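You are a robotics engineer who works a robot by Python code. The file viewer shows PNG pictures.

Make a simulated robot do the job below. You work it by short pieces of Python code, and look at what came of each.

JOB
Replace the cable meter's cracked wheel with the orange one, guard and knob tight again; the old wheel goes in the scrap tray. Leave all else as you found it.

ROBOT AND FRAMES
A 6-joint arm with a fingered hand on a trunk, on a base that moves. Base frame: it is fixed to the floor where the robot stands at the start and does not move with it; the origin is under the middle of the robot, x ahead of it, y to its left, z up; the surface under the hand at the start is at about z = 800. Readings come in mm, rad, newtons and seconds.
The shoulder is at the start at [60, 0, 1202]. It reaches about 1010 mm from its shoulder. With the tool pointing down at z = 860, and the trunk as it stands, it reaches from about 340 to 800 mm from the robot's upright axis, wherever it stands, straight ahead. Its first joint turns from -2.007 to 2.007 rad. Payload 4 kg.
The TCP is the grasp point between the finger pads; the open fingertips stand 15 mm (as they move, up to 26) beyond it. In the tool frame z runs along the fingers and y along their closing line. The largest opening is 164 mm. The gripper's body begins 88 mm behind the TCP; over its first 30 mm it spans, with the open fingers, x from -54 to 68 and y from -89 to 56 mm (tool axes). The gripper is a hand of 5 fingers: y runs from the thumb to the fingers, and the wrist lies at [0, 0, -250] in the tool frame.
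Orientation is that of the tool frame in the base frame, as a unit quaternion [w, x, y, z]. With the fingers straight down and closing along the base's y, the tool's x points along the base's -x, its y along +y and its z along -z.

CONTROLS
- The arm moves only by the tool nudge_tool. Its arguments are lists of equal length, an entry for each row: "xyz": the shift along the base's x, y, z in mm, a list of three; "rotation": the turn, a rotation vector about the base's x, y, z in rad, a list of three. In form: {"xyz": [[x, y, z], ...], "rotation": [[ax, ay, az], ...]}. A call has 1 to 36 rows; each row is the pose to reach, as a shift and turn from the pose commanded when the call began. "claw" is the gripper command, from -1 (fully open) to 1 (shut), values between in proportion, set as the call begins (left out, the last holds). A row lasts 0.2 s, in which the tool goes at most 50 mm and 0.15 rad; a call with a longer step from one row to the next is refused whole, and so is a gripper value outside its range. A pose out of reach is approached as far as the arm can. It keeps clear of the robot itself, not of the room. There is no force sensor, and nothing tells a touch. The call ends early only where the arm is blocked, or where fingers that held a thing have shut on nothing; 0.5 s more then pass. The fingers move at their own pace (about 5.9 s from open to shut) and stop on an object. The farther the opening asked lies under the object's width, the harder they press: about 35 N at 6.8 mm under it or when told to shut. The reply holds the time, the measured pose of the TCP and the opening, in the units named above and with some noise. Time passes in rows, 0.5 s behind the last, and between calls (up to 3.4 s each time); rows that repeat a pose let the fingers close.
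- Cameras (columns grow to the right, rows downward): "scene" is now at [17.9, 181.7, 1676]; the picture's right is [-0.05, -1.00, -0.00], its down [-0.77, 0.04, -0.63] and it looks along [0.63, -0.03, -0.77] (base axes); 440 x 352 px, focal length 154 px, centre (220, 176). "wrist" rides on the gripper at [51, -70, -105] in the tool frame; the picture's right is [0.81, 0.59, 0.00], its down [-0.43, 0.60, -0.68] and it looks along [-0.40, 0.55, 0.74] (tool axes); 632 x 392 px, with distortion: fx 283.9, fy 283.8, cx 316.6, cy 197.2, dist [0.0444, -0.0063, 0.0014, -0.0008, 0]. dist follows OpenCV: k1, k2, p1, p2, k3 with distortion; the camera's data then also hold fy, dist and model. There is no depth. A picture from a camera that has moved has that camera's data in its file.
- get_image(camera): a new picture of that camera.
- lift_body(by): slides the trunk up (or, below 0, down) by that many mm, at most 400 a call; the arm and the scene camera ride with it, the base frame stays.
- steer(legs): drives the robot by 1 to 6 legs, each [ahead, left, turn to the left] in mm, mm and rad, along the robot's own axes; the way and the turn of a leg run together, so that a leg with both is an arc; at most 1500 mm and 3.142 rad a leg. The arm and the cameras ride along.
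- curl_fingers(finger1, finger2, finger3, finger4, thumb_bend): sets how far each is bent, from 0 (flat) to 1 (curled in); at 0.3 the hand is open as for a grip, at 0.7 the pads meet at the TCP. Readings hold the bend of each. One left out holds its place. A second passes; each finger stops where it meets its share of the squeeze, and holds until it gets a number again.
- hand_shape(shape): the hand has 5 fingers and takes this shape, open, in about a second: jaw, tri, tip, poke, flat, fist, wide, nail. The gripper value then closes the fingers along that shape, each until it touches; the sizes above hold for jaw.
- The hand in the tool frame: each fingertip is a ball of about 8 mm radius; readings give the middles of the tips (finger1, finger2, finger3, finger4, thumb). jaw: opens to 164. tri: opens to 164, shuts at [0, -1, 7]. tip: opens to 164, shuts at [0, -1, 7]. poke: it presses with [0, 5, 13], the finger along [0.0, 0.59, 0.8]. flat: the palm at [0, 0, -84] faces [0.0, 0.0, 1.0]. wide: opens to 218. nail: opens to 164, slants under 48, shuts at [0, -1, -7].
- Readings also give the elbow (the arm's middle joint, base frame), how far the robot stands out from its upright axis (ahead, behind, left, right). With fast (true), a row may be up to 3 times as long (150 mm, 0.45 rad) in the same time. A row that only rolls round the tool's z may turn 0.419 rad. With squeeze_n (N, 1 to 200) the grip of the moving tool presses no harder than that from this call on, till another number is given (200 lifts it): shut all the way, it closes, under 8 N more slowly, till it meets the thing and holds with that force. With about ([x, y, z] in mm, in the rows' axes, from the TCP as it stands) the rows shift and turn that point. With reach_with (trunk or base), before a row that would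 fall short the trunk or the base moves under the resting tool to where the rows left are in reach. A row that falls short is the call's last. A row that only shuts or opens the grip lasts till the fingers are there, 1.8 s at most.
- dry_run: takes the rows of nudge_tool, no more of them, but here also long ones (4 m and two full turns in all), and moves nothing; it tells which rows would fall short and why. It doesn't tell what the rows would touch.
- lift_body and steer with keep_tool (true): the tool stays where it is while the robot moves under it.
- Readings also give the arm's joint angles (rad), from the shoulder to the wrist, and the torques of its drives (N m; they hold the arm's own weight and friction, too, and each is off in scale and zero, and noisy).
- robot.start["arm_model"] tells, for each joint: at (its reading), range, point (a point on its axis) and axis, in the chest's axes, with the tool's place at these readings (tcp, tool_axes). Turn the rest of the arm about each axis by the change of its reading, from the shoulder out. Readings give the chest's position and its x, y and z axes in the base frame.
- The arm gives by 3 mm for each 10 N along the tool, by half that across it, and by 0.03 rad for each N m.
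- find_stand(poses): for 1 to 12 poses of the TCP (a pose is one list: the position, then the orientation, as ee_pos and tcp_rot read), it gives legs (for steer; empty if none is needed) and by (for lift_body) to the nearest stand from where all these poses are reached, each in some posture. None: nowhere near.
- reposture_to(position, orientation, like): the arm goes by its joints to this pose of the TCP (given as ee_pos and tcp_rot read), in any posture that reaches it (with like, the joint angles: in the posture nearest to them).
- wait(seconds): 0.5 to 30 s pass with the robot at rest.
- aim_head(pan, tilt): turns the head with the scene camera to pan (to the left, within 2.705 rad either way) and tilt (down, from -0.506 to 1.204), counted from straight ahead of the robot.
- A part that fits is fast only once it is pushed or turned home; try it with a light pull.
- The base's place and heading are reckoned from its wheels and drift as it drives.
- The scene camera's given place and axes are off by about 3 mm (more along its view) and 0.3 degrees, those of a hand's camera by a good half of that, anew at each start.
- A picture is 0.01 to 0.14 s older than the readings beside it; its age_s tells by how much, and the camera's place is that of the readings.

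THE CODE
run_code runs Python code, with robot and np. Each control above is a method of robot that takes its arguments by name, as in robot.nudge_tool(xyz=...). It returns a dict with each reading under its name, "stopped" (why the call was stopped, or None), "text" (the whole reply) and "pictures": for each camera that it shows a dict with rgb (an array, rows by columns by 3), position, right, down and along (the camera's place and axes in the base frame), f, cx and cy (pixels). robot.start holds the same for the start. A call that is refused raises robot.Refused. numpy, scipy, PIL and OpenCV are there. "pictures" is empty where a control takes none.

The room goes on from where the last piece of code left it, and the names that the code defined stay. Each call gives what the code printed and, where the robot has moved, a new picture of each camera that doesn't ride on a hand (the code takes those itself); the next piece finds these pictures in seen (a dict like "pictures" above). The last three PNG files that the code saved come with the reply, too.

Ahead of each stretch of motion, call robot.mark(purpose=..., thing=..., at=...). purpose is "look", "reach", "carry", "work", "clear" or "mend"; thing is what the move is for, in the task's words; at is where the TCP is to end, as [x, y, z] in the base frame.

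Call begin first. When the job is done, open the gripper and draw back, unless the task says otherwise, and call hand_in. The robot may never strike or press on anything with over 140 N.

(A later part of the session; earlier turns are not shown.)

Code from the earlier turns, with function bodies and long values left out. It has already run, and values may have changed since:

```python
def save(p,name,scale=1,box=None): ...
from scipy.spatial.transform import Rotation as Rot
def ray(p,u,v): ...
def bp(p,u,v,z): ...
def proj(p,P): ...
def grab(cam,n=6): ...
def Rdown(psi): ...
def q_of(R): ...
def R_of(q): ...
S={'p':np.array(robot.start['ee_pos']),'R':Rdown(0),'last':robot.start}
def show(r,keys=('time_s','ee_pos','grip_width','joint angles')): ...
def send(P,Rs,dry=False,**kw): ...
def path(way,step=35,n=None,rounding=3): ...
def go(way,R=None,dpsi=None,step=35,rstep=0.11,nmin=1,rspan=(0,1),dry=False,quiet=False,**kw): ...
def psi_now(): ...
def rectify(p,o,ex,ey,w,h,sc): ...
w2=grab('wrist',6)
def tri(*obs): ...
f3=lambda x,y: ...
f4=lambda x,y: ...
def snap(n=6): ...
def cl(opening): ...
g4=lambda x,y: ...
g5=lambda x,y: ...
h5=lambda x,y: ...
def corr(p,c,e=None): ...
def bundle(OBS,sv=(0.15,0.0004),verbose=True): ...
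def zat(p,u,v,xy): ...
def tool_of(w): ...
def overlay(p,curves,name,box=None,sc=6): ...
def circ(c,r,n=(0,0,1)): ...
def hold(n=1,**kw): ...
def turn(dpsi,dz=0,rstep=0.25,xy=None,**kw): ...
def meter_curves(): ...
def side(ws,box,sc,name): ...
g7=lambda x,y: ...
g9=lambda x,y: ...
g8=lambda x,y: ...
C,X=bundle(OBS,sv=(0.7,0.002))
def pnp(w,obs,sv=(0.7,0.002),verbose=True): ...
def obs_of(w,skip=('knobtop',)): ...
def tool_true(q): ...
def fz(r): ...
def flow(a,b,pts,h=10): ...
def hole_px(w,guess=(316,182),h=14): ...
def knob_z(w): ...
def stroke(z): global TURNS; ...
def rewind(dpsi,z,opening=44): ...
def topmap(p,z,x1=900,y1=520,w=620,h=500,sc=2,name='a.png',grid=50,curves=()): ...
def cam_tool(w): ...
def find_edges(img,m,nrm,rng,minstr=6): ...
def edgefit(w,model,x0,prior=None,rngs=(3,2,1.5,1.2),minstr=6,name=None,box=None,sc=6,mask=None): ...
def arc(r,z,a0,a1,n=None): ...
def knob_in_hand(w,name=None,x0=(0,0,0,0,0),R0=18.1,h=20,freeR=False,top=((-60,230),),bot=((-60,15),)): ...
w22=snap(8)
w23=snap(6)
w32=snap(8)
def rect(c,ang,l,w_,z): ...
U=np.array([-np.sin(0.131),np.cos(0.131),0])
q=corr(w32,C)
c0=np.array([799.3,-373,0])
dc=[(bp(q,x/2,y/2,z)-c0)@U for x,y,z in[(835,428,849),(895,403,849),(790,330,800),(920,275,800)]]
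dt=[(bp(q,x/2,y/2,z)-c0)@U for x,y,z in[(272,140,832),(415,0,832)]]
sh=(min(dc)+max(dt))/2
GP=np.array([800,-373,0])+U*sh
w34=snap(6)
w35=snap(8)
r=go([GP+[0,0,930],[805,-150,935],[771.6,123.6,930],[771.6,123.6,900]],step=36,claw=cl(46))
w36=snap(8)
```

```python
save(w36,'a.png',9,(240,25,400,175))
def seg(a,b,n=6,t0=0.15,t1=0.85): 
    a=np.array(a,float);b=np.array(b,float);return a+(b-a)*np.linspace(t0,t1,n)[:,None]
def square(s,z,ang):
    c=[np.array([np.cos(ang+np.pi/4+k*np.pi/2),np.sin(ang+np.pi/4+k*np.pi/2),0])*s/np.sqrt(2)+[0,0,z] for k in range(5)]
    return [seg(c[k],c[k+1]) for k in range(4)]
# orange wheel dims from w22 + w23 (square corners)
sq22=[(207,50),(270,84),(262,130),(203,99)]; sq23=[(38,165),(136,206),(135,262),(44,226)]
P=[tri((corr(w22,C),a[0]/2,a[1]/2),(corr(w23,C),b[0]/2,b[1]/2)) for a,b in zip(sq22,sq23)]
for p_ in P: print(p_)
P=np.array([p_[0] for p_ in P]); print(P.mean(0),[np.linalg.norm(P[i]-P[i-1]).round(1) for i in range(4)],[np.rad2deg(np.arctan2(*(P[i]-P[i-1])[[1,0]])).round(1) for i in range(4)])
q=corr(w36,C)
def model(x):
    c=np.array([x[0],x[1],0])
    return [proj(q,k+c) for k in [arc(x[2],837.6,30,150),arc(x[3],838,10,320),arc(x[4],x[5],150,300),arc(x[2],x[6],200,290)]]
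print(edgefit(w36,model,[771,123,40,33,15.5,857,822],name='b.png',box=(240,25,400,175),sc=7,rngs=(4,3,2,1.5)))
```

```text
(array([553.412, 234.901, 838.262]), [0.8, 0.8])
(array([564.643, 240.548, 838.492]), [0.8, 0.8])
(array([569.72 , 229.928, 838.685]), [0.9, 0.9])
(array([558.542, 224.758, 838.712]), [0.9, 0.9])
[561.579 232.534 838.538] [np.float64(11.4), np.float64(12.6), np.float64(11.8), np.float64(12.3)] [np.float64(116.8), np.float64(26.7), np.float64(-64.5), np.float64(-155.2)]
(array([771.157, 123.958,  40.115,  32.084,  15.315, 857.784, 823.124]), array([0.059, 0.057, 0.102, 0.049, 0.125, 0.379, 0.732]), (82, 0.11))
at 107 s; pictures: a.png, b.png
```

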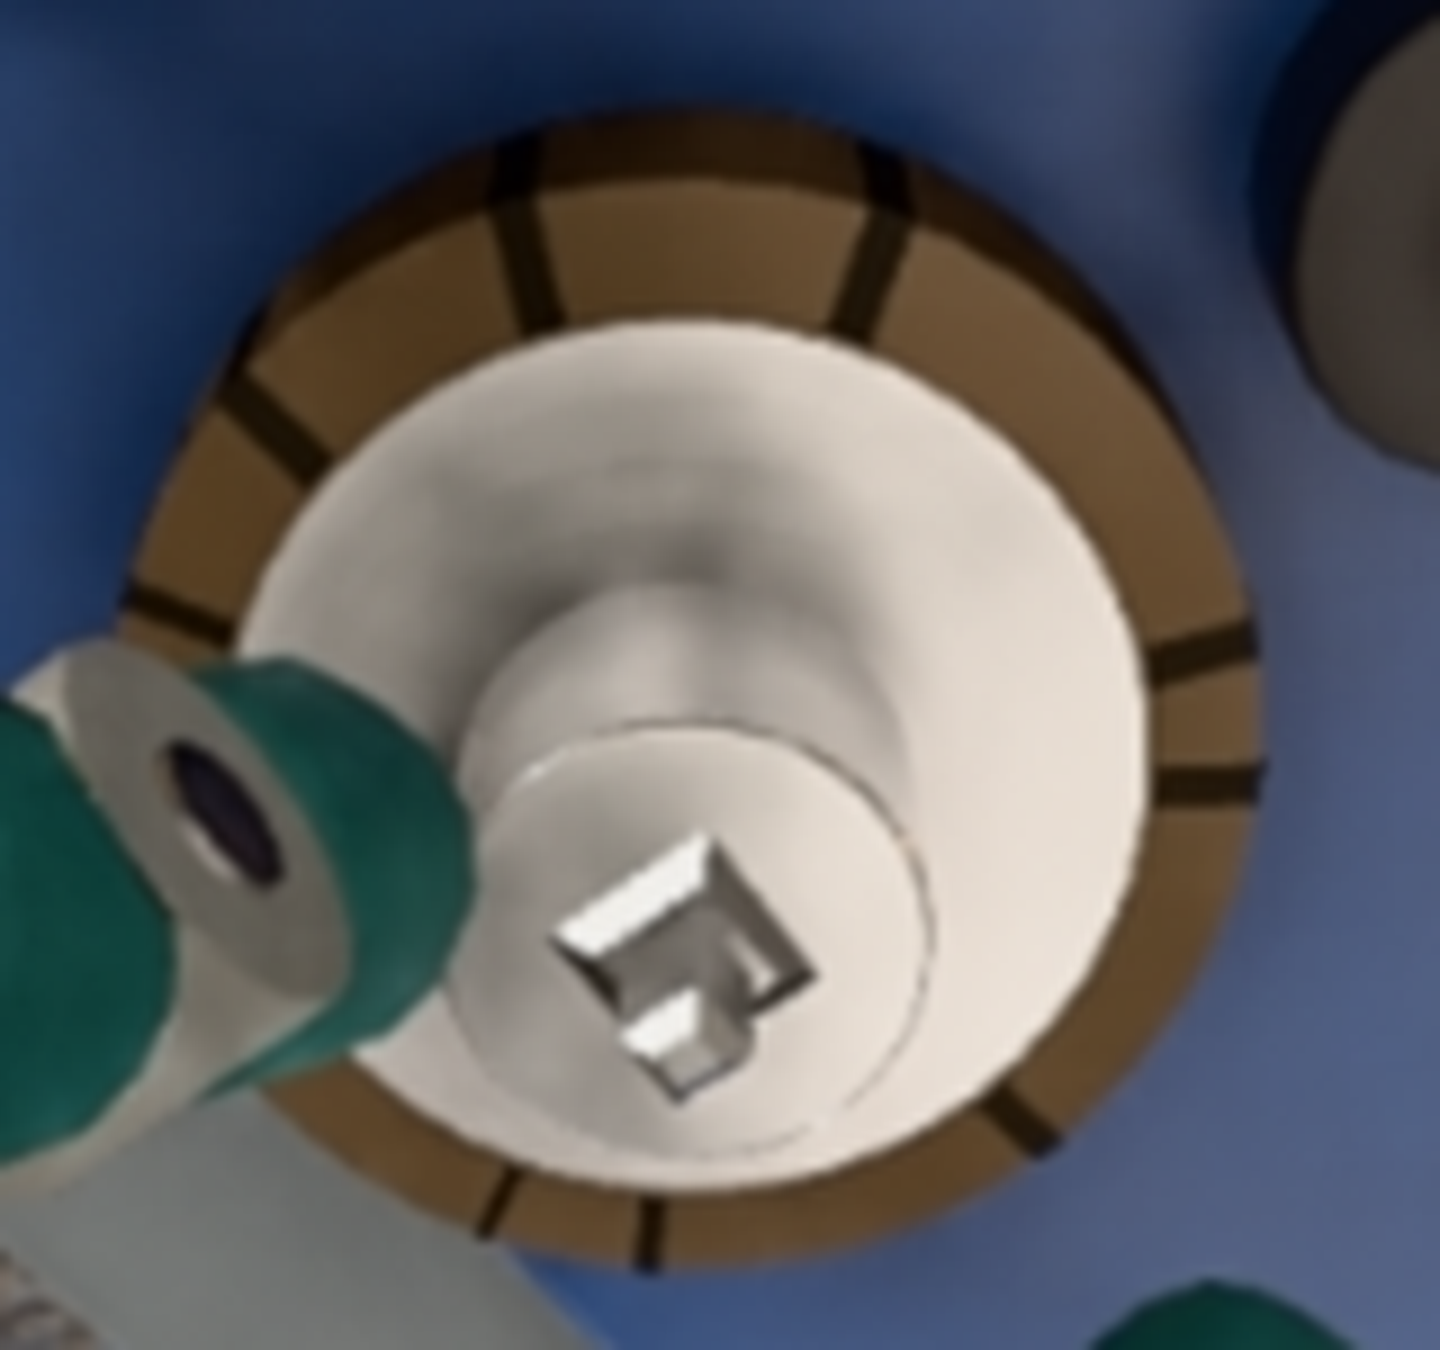

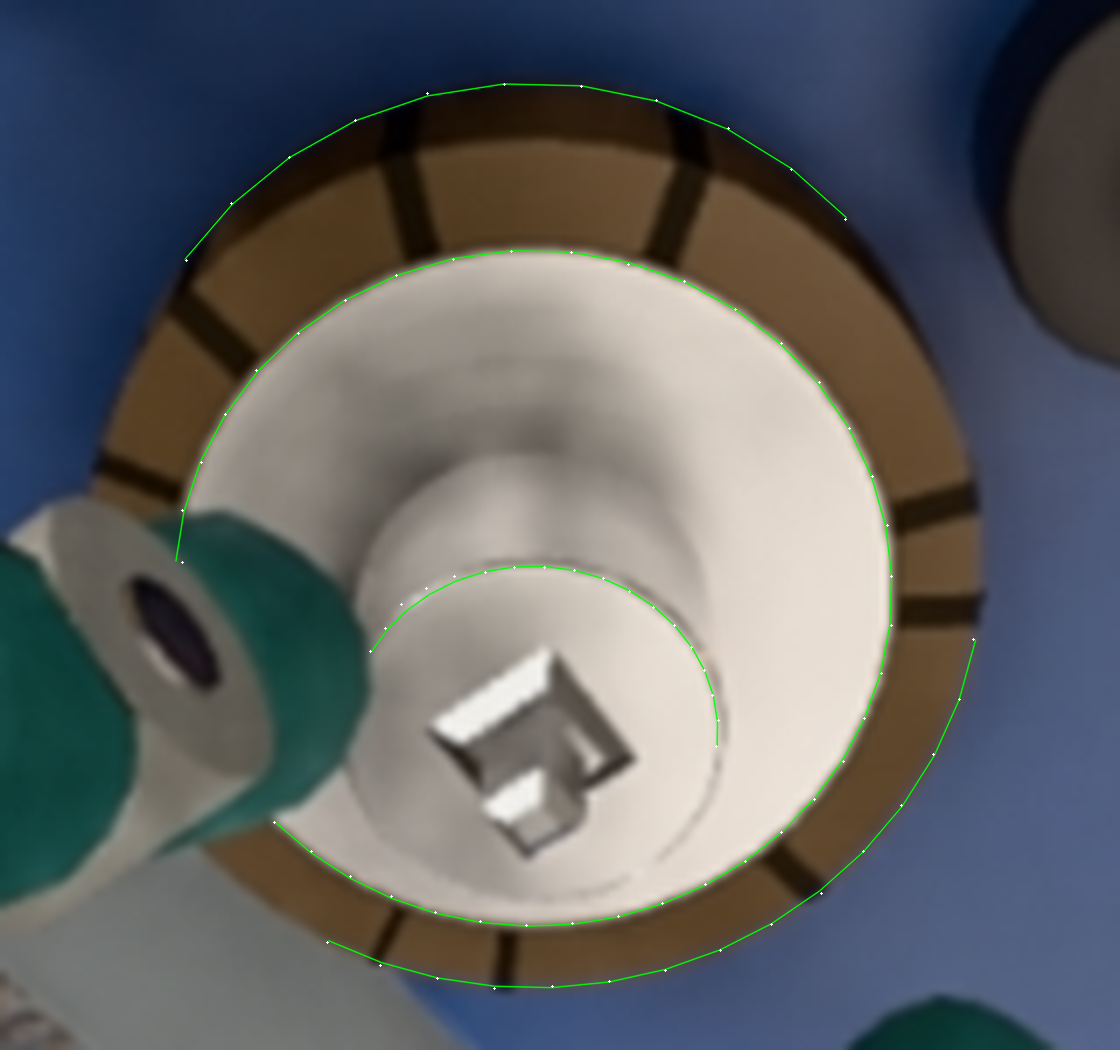

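```python
P=np.array([bp(q,240+x/9,25+y/9,858) for x,y in[(550,937),(712,833),(818,975)]]); print(P,(P[0]+P[2])/2,[np.rad2deg(np.arctan2(*(P[i]-P[i-1])[[1,0]])).round(1) for i in (1,2)])
r=go([[771.6,123.8,856]],step=10); print(r['joint torques'])
w37=snap(8)
r=hold(1,claw=1,squeeze_n=25); show(r); print(r['joint torques'],r['fingertips'])
w38=snap(8)
robot.mark(purpose='carry',thing='cracked wheel',at=[810,-530,840])
r=go([[771.6,123.8,861]],step=2); print(r['joint torques'],r['fingertips'])
w39=snap(8)
save(w37,'a.png',2); side([w38,w39],(200,40,440,260),3,'b.png')
```

```text
[[778.146 118.664 858.   ]
 [765.607 117.251 858.   ]
 [764.222 129.29  858.   ]] [771.184 123.977 858.   ] [np.float64(-173.6), np.float64(96.6)]
{'time_s': 107.9, 'ee_pos': [771.0, 123.7, 858.1], 'grip_width': 46.0, 'joint angles': [-0.429, 0.768, 0.0, 1.806, 0.003, 0.564, -1.271]} psi 0.134 z [0.002, 0.002, -1.0] stopped None
[0.17, -23.49, 0.59, -4.51, -0.09, -0.04, -0.02]
{'time_s': 109.6, 'ee_pos': [770.8, 123.5, 857.7], 'grip_width': 27.1, 'joint angles': [-0.429, 0.768, 0.0, 1.806, 0.002, 0.562, -1.271]} psi 0.134 z [0.002, 0.002, -1.0] stopped None
[0.3, -23.54, 0.63, -4.05, -0.17, 0.25, 0.0] [[102.1, -33.5, -1.1], [13.0, 16.8, 5.8], [-12.1, 17.6, 7.2], [-103.7, -33.2, -2.6], [0.8, -21.7, 5.3]]
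{'time_s': 110.5, 'ee_pos': [772.6, 123.0, 861.0], 'grip_width': 27.1, 'joint angles': [-0.429, 0.759, 0.0, 1.806, 0.003, 0.571, -1.271]} psi 0.134 z [0.002, 0.002, -1.0] stopped None
[-0.01, -24.51, 0.69, -4.97, -0.01, 0.15, -0.03] [[99.9, -32.8, 0.5], [11.9, 17.2, 5.6], [-12.1, 17.6, 7.2], [-88.4, -29.4, 4.9], [0.8, -21.7, 5.3]]
at 111 s; pictures: scene, a.png, b.png
```

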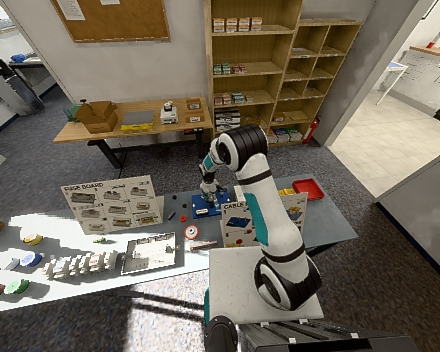

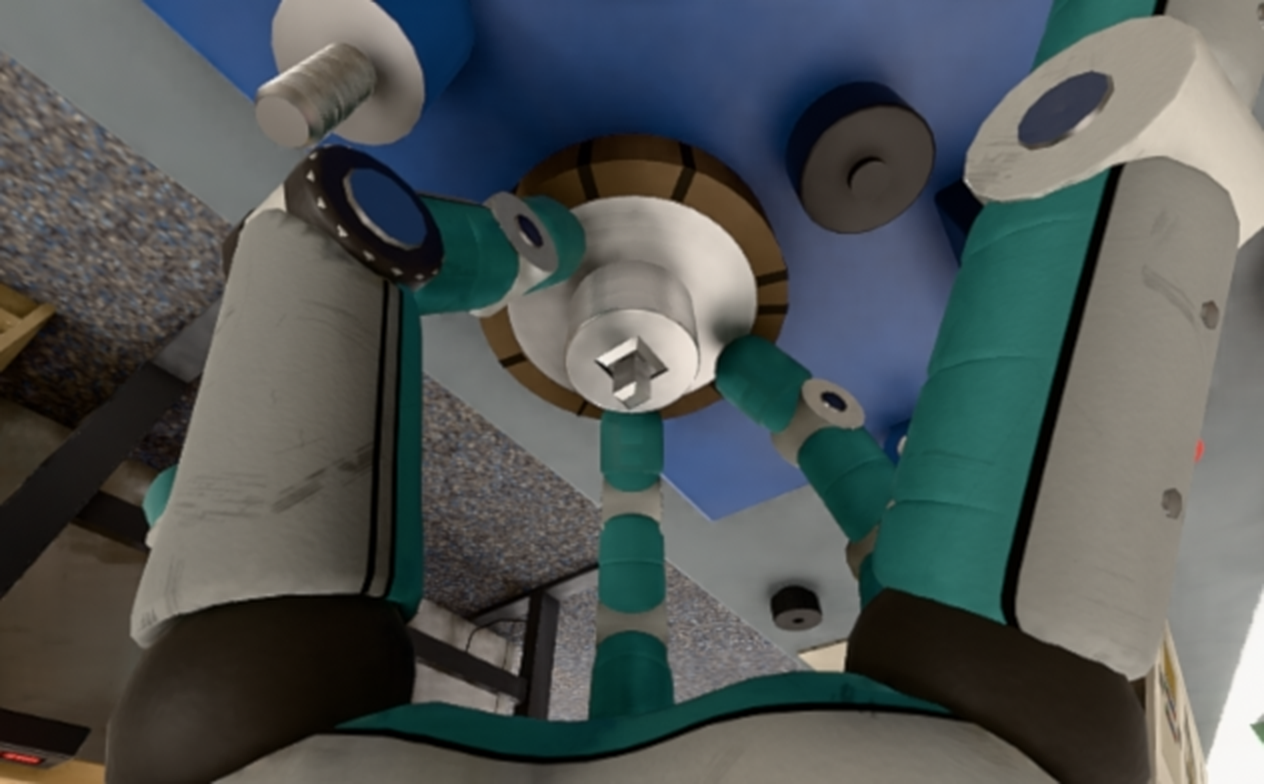

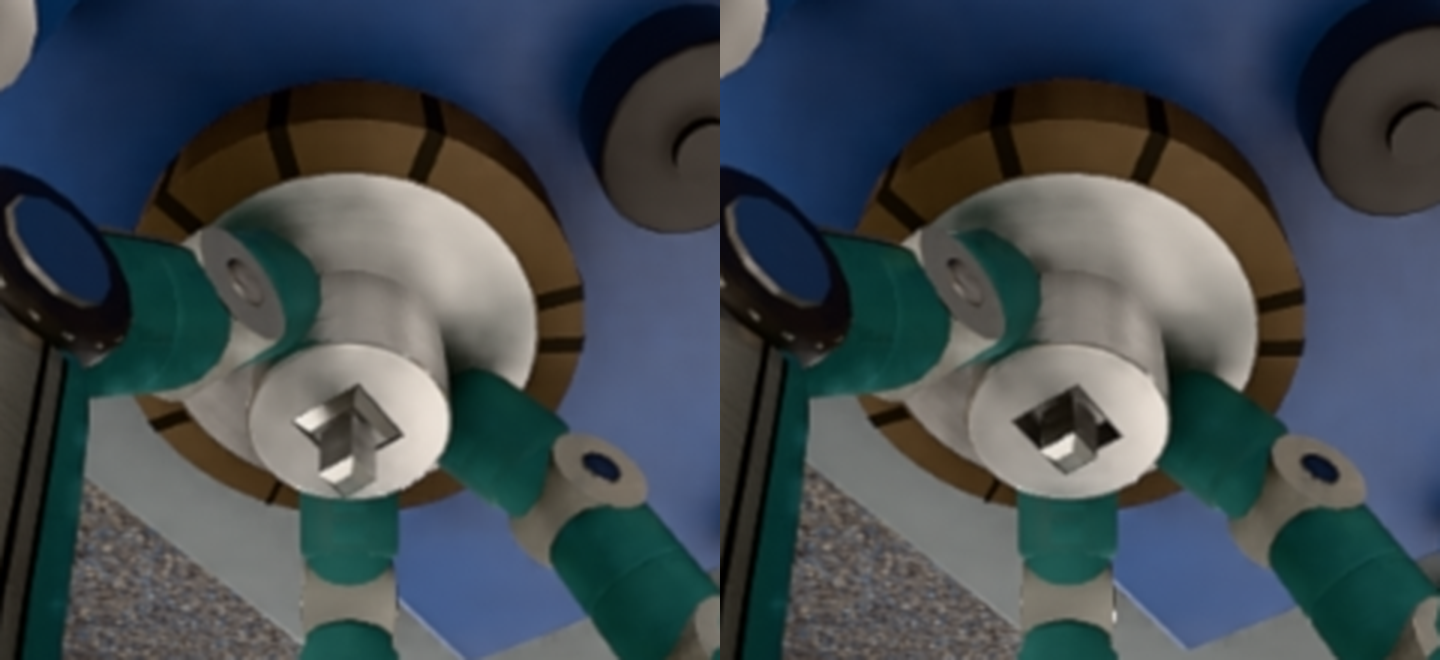

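```python
r=go([[771.6,123.8,912]],step=6); print(r['joint torques'],r['fingertips'])
w40=snap(8)
ok=r['grip_width']>22 and r['joint torques'][1]>-26
if ok:
    r=go([[771.6,123.8,942],[810,-150,945],[808,-528,935],[808,-528,895]],step=38); print(r['joint torques'],r['fingertips'])
w41=snap(8); save(w40,'a.png',1.5); save(w41,'b.png',2)
```

```text
{'time_s': 112.7, 'ee_pos': [772.7, 124.8, 911.6], 'grip_width': 27.4, 'joint angles': [-0.429, 0.651, 0.0, 1.829, 0.003, 0.656, -1.271]} psi 0.134 z [0.002, 0.002, -1.0] stopped None
[0.3, -23.55, 0.51, -5.4, -0.08, 0.22, -0.02] [[94.6, -30.8, 2.9], [12.5, 16.8, 5.8], [-12.1, 17.6, 7.2], [-88.4, -29.4, 4.9], [0.8, -21.7, 5.3]]
{'time_s': 117.7, 'ee_pos': [808.2, -530.3, 894.6], 'grip_width': 27.4, 'joint angles': [0.703, 1.014, 0.0, 1.194, 0.005, 0.932, -2.403]} psi 0.134 z [0.002, 0.004, -1.0] stopped None
[-0.18, -30.35, 0.69, -6.41, -0.09, 0.01, 0.02] [[94.6, -30.8, 2.9], [12.5, 16.8, 5.8], [-12.1, 17.6, 7.2], [-88.4, -29.4, 4.9], [0.8, -21.7, 5.3]]
at 118 s; pictures: scene, a.png, b.png
```

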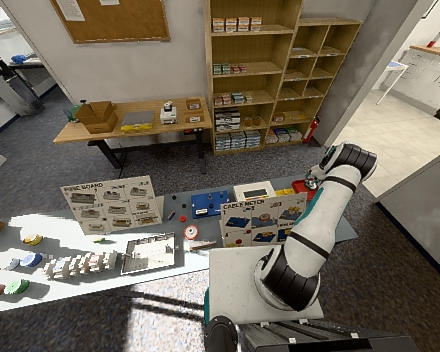

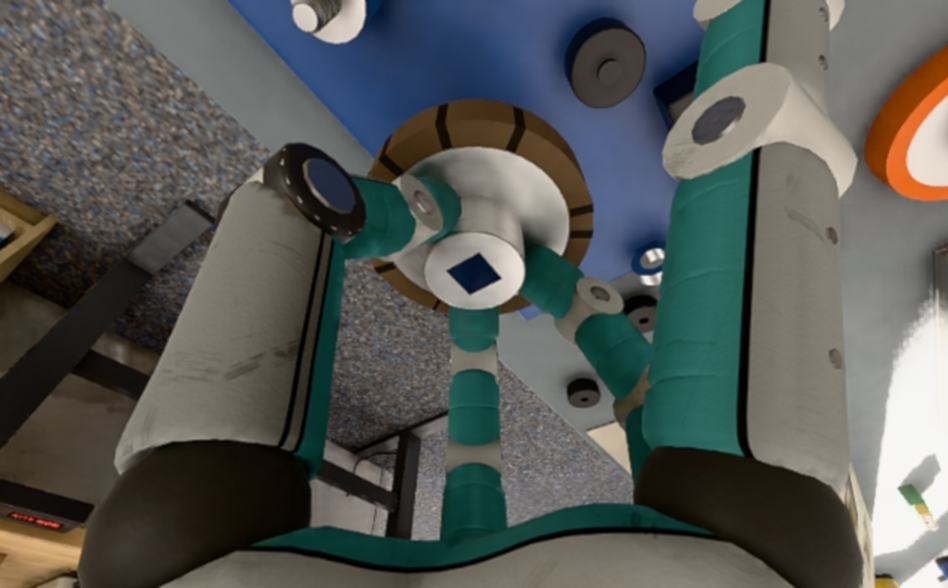

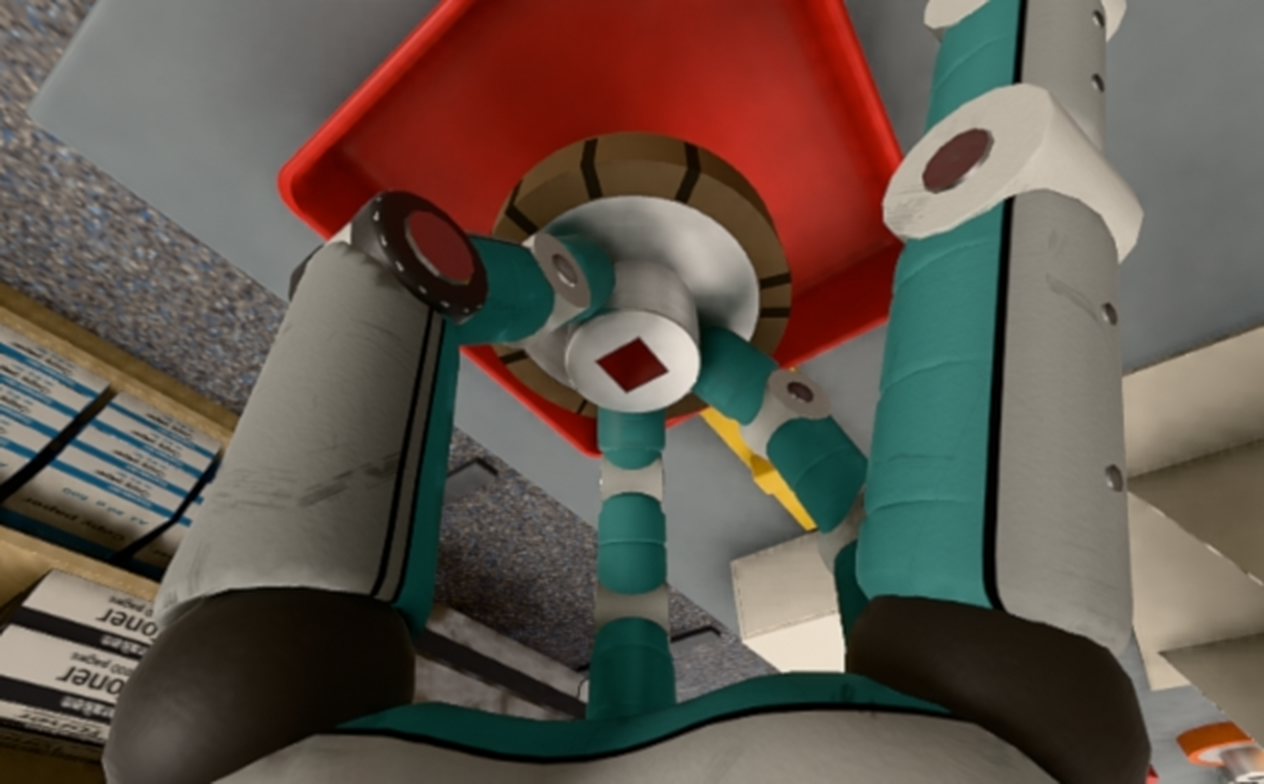

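```python
T=tri((corr(w41,C),596/2,457/2),(corr(w32,C),243/2,150/2),(corr(w34,C),105/2,281/2),(corr(w2,C),632-826/2,392-531/2)); print(T)
zr=T[0][2]
idle=[S['p']+S['R'].apply(t) for t in np.array(S['last']['fingertips'])[[0,3]]]
topmap(corr(w41,C),zr,x1=950,y1=-400,w=280,h=280,sc=3.5,name='a.png',curves=[circ(S['p'],40)]+[circ(t,9) for t in idle])
```

```text
(array([ 869.701, -448.974,  836.982]), [0.6, 2.4, 1.9, 0.8])
at 118 s; pictures: a.png
```

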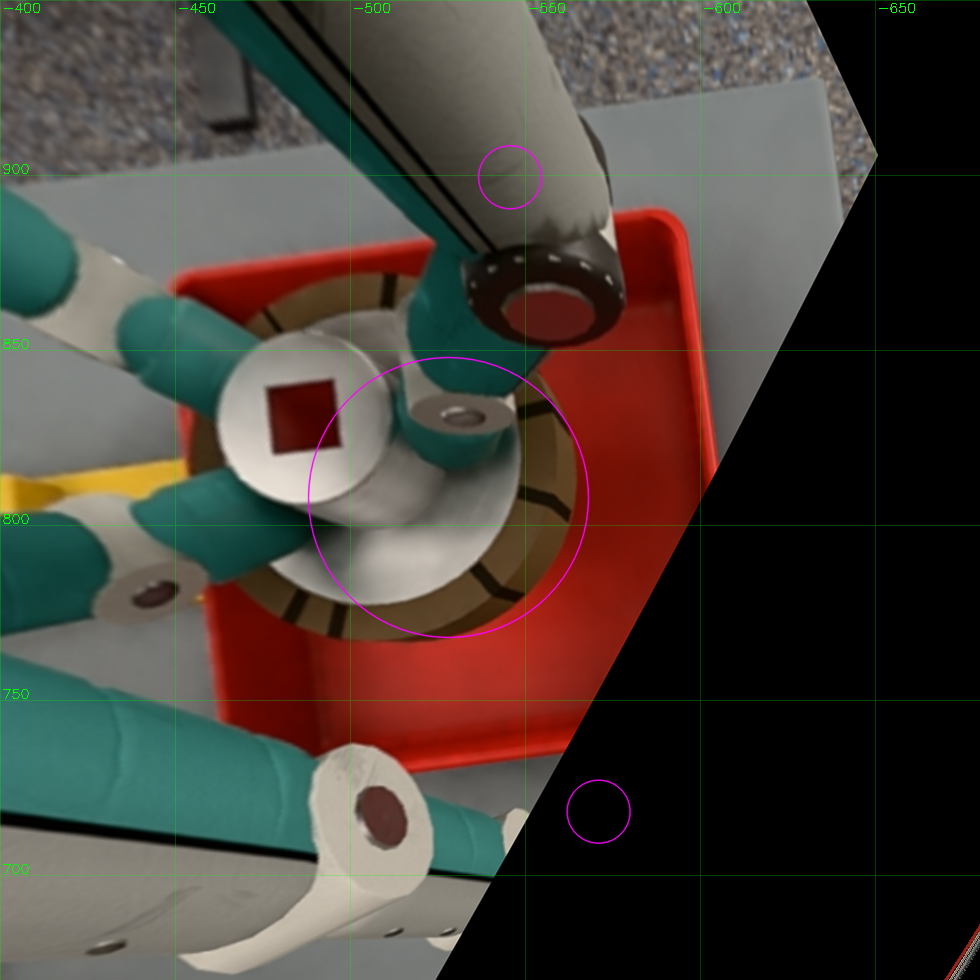

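```python
r=go([[810,-528,843]],step=12); print(r['joint torques'],r['fingertips']); t0=r['joint torques'][1]
w42=snap(4)
r=go([[810,-528,837]],step=2.5); print(r['joint torques'],r['fingertips'])
w43=snap(4); save(w43,'a.png',2); print(np.round(flow(w42,w43,[(316,182),(296,84),(345,86)]),1).tolist())
```

```text
{'time_s': 119.1, 'ee_pos': [809.8, -527.6, 843.0], 'grip_width': 27.4, 'joint angles': [0.702, 1.11, 0.0, 1.157, 0.005, 0.873, -2.402]} psi 0.134 z [0.002, 0.004, -1.0] stopped None
[0.23, -31.36, 0.73, -6.19, -0.1, -0.09, -0.01] [[94.6, -30.8, 2.9], [12.5, 16.8, 5.8], [-12.1, 17.6, 7.2], [-88.4, -29.4, 4.9], [0.8, -21.7, 5.3]]
{'time_s': 120.0, 'ee_pos': [809.9, -528.5, 837.4], 'grip_width': 27.4, 'joint angles': [0.702, 1.121, 0.0, 1.152, 0.005, 0.869, -2.403]} psi 0.134 z [0.002, 0.004, -1.0] stopped None
[0.36, -30.75, 0.74, -6.35, -0.01, -0.11, -0.05] [[94.6, -30.8, 2.9], [12.5, 16.8, 5.8], [-12.1, 17.6, 7.2], [-88.4, -29.4, 4.9], [0.8, -21.7, 5.3]]
[[0.0, 0.0], [0.1, 0.6], [-0.1, 0.1]]
at 120 s; pictures: scene, a.png
```

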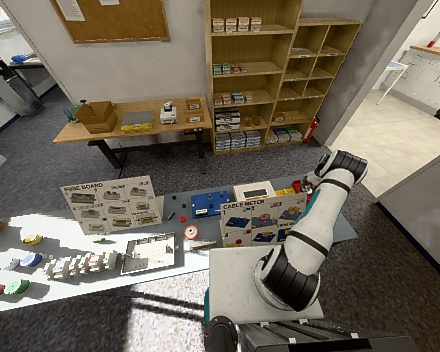

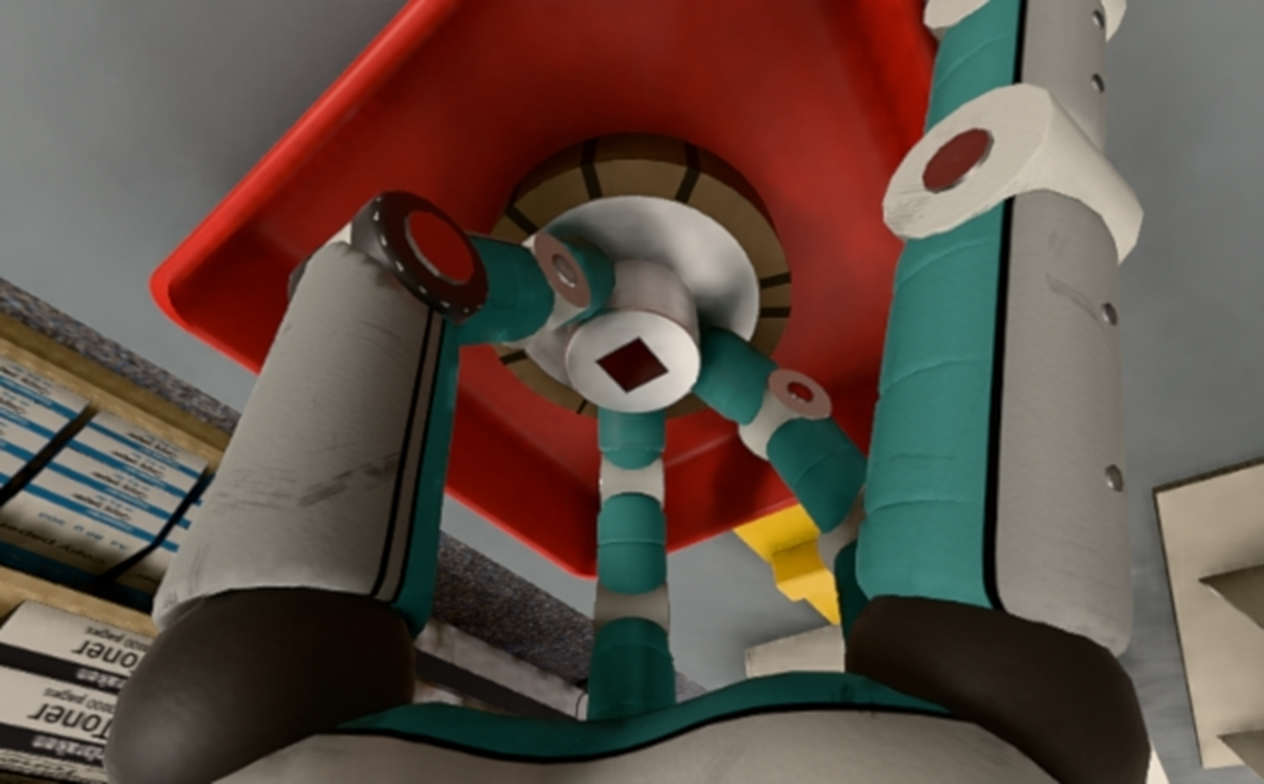

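```python
robot.mark(purpose='clear',thing='cracked wheel',at=[810,-528,930])
r=send([S['p']-[0,0,0.7]]*2,[np.zeros(3)]*2,claw=cl(48)); show(r)
w44=snap(4)
robot.mark(purpose='reach',thing='orange wheel',at=[562,232.5,835])
r=go([[810,-528,940],[805,-150,940],[778,120,930]],R=Rdown(0.95),rspan=(0.2,1),step=38)
w45=snap(8)
r=go([[715,235,930],[562,232.5,925],[562,232.5,880]],R=Rdown(np.deg2rad(93)),rspan=(0,0.9),step=32); print(r['joint torques'])
w46=snap(8); save(w44,'a.png',1); save(w45,'b.png',2); save(w46,'c.png',2)
```

```text
{'time_s': 121.6, 'ee_pos': [810.2, -528.3, 835.6], 'grip_width': 47.6, 'joint angles': [0.7, 1.124, 0.0, 1.147, 0.005, 0.869, -2.402]} psi 0.134 z [0.002, 0.004, -1.0] stopped None
{'time_s': 126.7, 'ee_pos': [778.2, 121.1, 930.8], 'grip_width': 47.6, 'joint angles': [-0.422, 0.627, 0.0, 1.808, -0.003, 0.709, -2.089]} psi 0.950 z [0.0, -0.004, -1.0] stopped None
{'time_s': 129.2, 'ee_pos': [560.7, 232.4, 879.7], 'grip_width': 47.6, 'joint angles': [-0.885, 0.553, 0.0, 2.155, 0.003, 0.436, -2.306]} psi 1.623 z [-0.003, -0.006, -1.0] stopped None
[0.59, -19.78, 0.64, -3.32, 0.01, -0.07, -0.06]
at 129 s; pictures: scene, a.png, b.png, c.png
```

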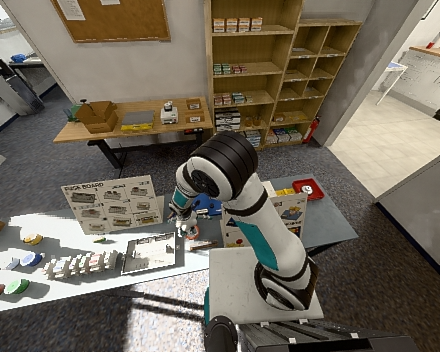

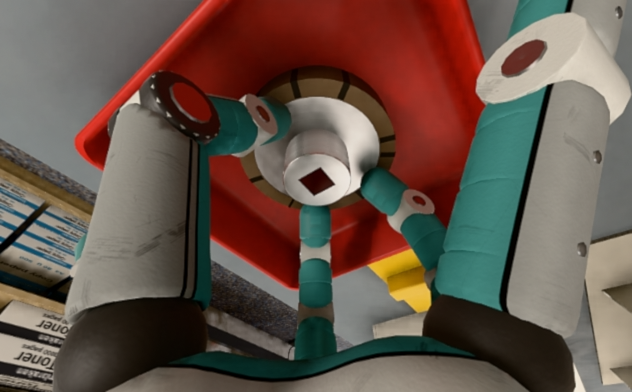

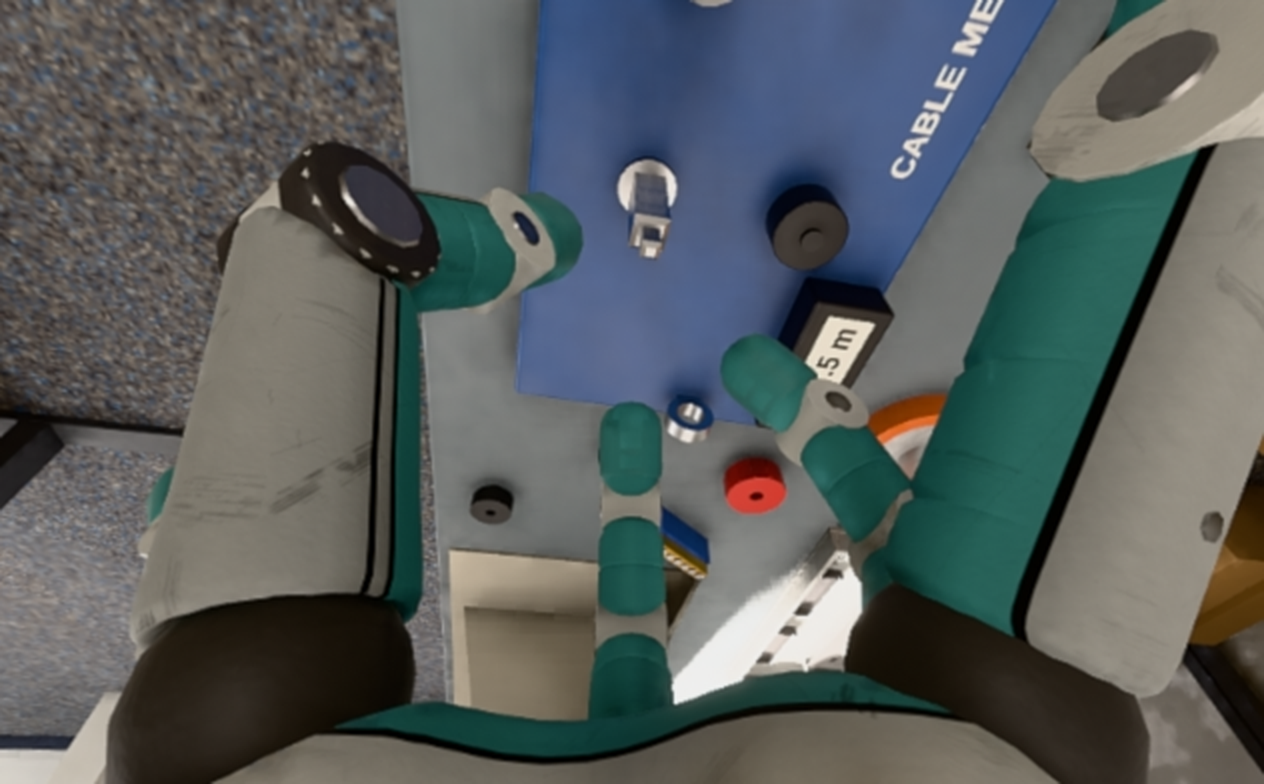

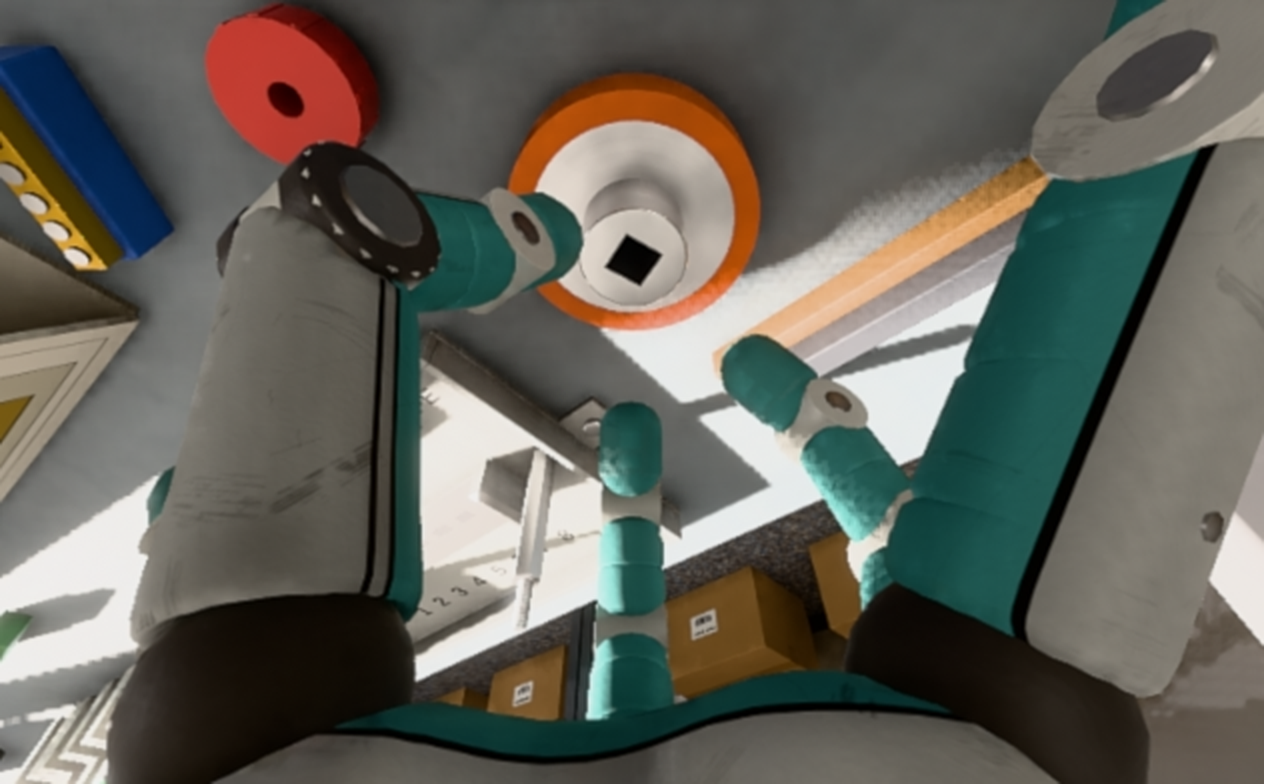

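```python
def wheel_in_hand(w,x0,name=None,held=True,box=(220,20,420,230),sc=6,rngs=(4,3,2,1.5),tiltprior=None):
    q=cam_tool(w)
    if held: cs=[arc(40,20.3,-95,10),arc(40,35.8,-95,-10),arc(32,19.9,-85,25),arc(40,20.3,160,195),arc(15.7,0,60,170)]
    else: cs=[arc(40,20.3,-95,170),arc(40,35.8,-95,-10),arc(32,19.9,-100,100)]
    cs+=square(12.3,0,0)
    def model(x):
        Rk=Rot.from_rotvec([x[3],x[4],0])*Rot.from_euler('z',x[5])
        return [proj(q,Rk.apply(c)+x[:3]) for c in cs]
    return edgefit(w,model,x0,name=name,box=box,sc=sc,rngs=rngs,prior=(lambda x:x[3:5]/tiltprior) if tiltprior else None)
for w,z in((w36,42),(w37,-2),(w38,-2),(w39,-2),(w40,-2),(w41,-2)): print(wheel_in_hand(w,[0,0,z,0,0,0.01],held=z<0,name='a.png' if w is w40 else None))
xo=wheel_in_hand(w46,[0,0,44,0,0,np.deg2rad(93-26-90)],held=False,name='b.png'); print(xo)
save(w45,'c.png',14,(290,65,360,140))
```

```text
(array([ 2.731, -0.098, 39.784,  0.074, -0.025,  0.018]), array([0.111, 0.147, 0.327, 0.003, 0.004, 0.023]), (76, 0.25))
(array([ 0.796, -0.106, -2.046, -0.006,  0.   ,  0.018]), array([0.072, 0.104, 0.137, 0.004, 0.003, 0.018]), (70, 0.19))
(array([ 1.187, -0.118, -2.514, -0.001, -0.001,  0.028]), array([0.07 , 0.103, 0.138, 0.005, 0.003, 0.017]), (73, 0.22))
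(array([ 0.88 , -0.16 , -2.387, -0.004,  0.015,  0.017]), array([0.068, 0.098, 0.132, 0.004, 0.003, 0.015]), (73, 0.2))
(array([ 0.955, -0.105, -2.626,  0.002,  0.022,  0.014]), array([0.069, 0.097, 0.13 , 0.004, 0.003, 0.014]), (76, 0.2))
(array([ 1.02 , -0.147, -2.742,  0.006,  0.018,  0.017]), array([0.067, 0.099, 0.132, 0.004, 0.003, 0.014]), (75, 0.19))
(array([ 1.917, -0.799, 44.235,  0.005, -0.001, -0.393]), array([0.08 , 0.077, 0.189, 0.003, 0.004, 0.016]), (90, 0.1))
at 129 s; pictures: a.png, b.png, c.png
```

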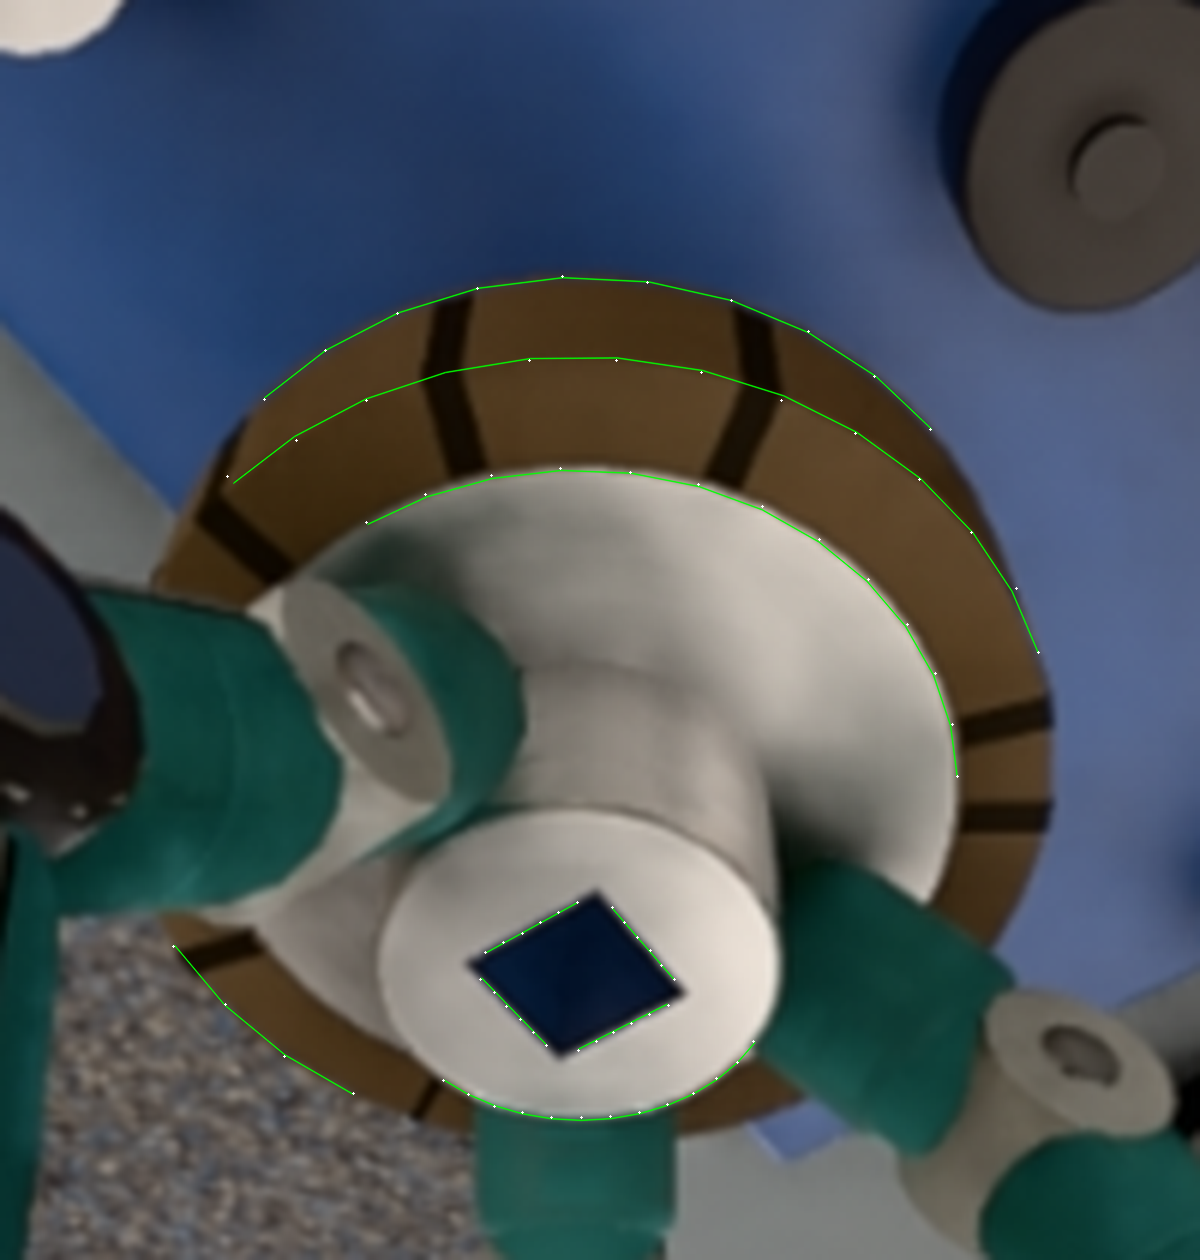

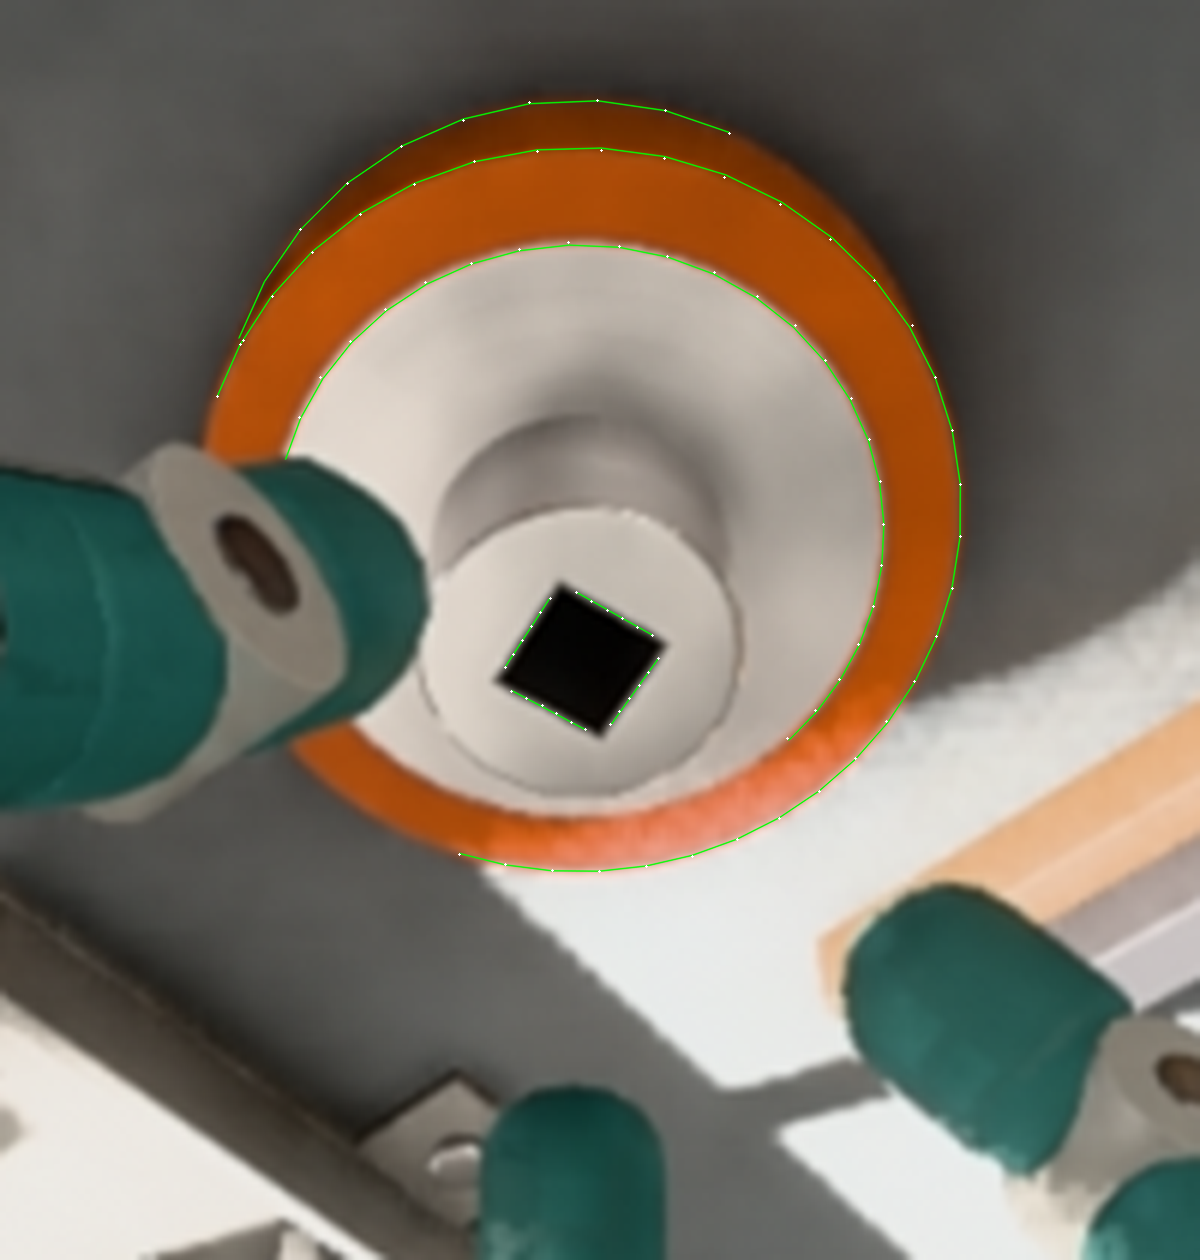

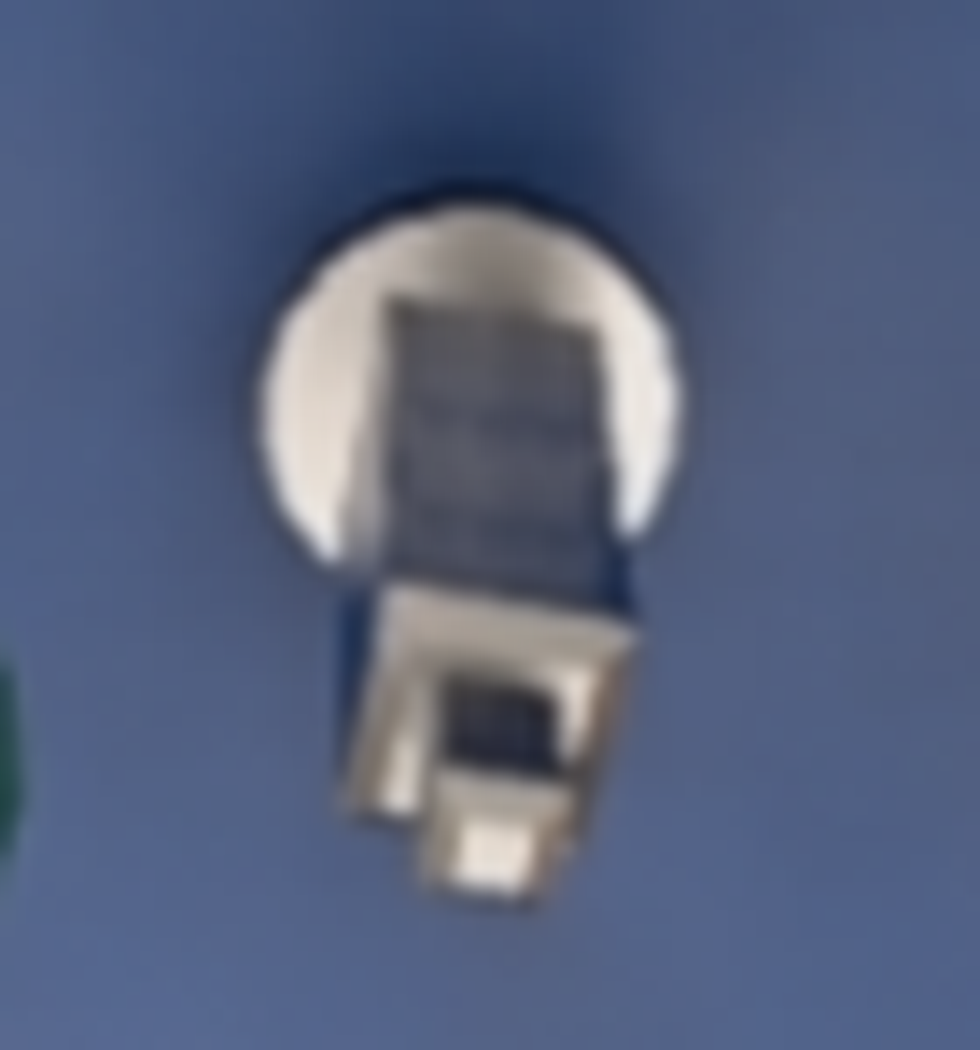

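```python
q=corr(w45,C)
P=np.array([bp(q,290+x/14,65+y/14,856) for x,y in[(340,808),(383,580),(645,625)]]); print(P,(P[0]+P[2])/2,[np.rad2deg(np.arctan2(*(P[i]-P[i-1])[[1,0]])).round(1) for i in (1,2)],[np.linalg.norm(P[i]-P[i-1]).round(1) for i in (1,2)])
r=go([[562.7,231.7,834]],step=10); print(r['joint torques'])
w47=snap(8); print(wheel_in_hand(w47,[1,0,-2,0,0,-0.393]))
r=hold(1,claw=1,squeeze_n=30); show(r); print(r['joint torques'],r['fingertips'])
robot.mark(purpose='carry',thing='orange wheel',at=[771.6,123.8,856])
r=go([[562.7,231.7,880]],step=9); print(r['joint torques'],r['fingertips'])
w48=snap(8); xo=wheel_in_hand(w48,[1,0,-2,0,0,-0.393],name='a.png'); print(xo)
```

```text
[[775.33  129.697 856.   ]
 [777.02  117.865 856.   ]
 [764.385 116.085 856.   ]] [769.857 122.891 856.   ] [np.float64(-81.9), np.float64(-172.0)] [np.float64(12.0), np.float64(12.8)]
{'time_s': 130.6, 'ee_pos': [562.2, 230.6, 833.7], 'grip_width': 47.6, 'joint angles': [-0.881, 0.675, 0.0, 2.122, 0.007, 0.347, -2.311]} psi 1.623 z [-0.004, -0.004, -1.0] stopped None
[-0.18, -20.08, 0.52, -2.65, -0.17, -0.09, 0.01]
(array([ 1.215,  1.219, -0.722,  0.009, -0.003, -0.391]), array([0.073, 0.103, 0.15 , 0.005, 0.004, 0.015]), (69, 0.2))
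{'time_s': 132.3, 'ee_pos': [562.2, 232.1, 834.1], 'grip_width': 28.4, 'joint angles': [-0.881, 0.675, 0.0, 2.122, 0.005, 0.346, -2.311]} psi 1.623 z [-0.003, -0.006, -1.0] stopped None
[0.09, -21.48, 0.61, -3.08, -0.05, 0.04, -0.01] [[103.6, -32.4, -1.5], [11.7, 16.7, 6.2], [-12.2, 17.5, 5.9], [-101.8, -33.0, -2.2], [0.2, -20.5, 5.8]]
{'time_s': 133.9, 'ee_pos': [562.2, 230.3, 879.8], 'grip_width': 28.7, 'joint angles': [-0.881, 0.553, 0.0, 2.154, 0.003, 0.436, -2.309]} psi 1.623 z [-0.004, -0.004, -1.0] stopped None
[-0.03, -19.84, 0.56, -4.07, -0.11, 0.12, 0.01] [[89.8, -29.2, 4.8], [11.7, 16.7, 6.2], [-12.2, 17.5, 5.9], [-89.1, -29.6, 5.0], [0.2, -20.5, 5.8]]
(array([ 0.725, -0.735, -2.246,  0.003, -0.013, -0.394]), array([0.077, 0.108, 0.172, 0.004, 0.004, 0.016]), (66, 0.21))
at 134 s; pictures: scene, a.png
```

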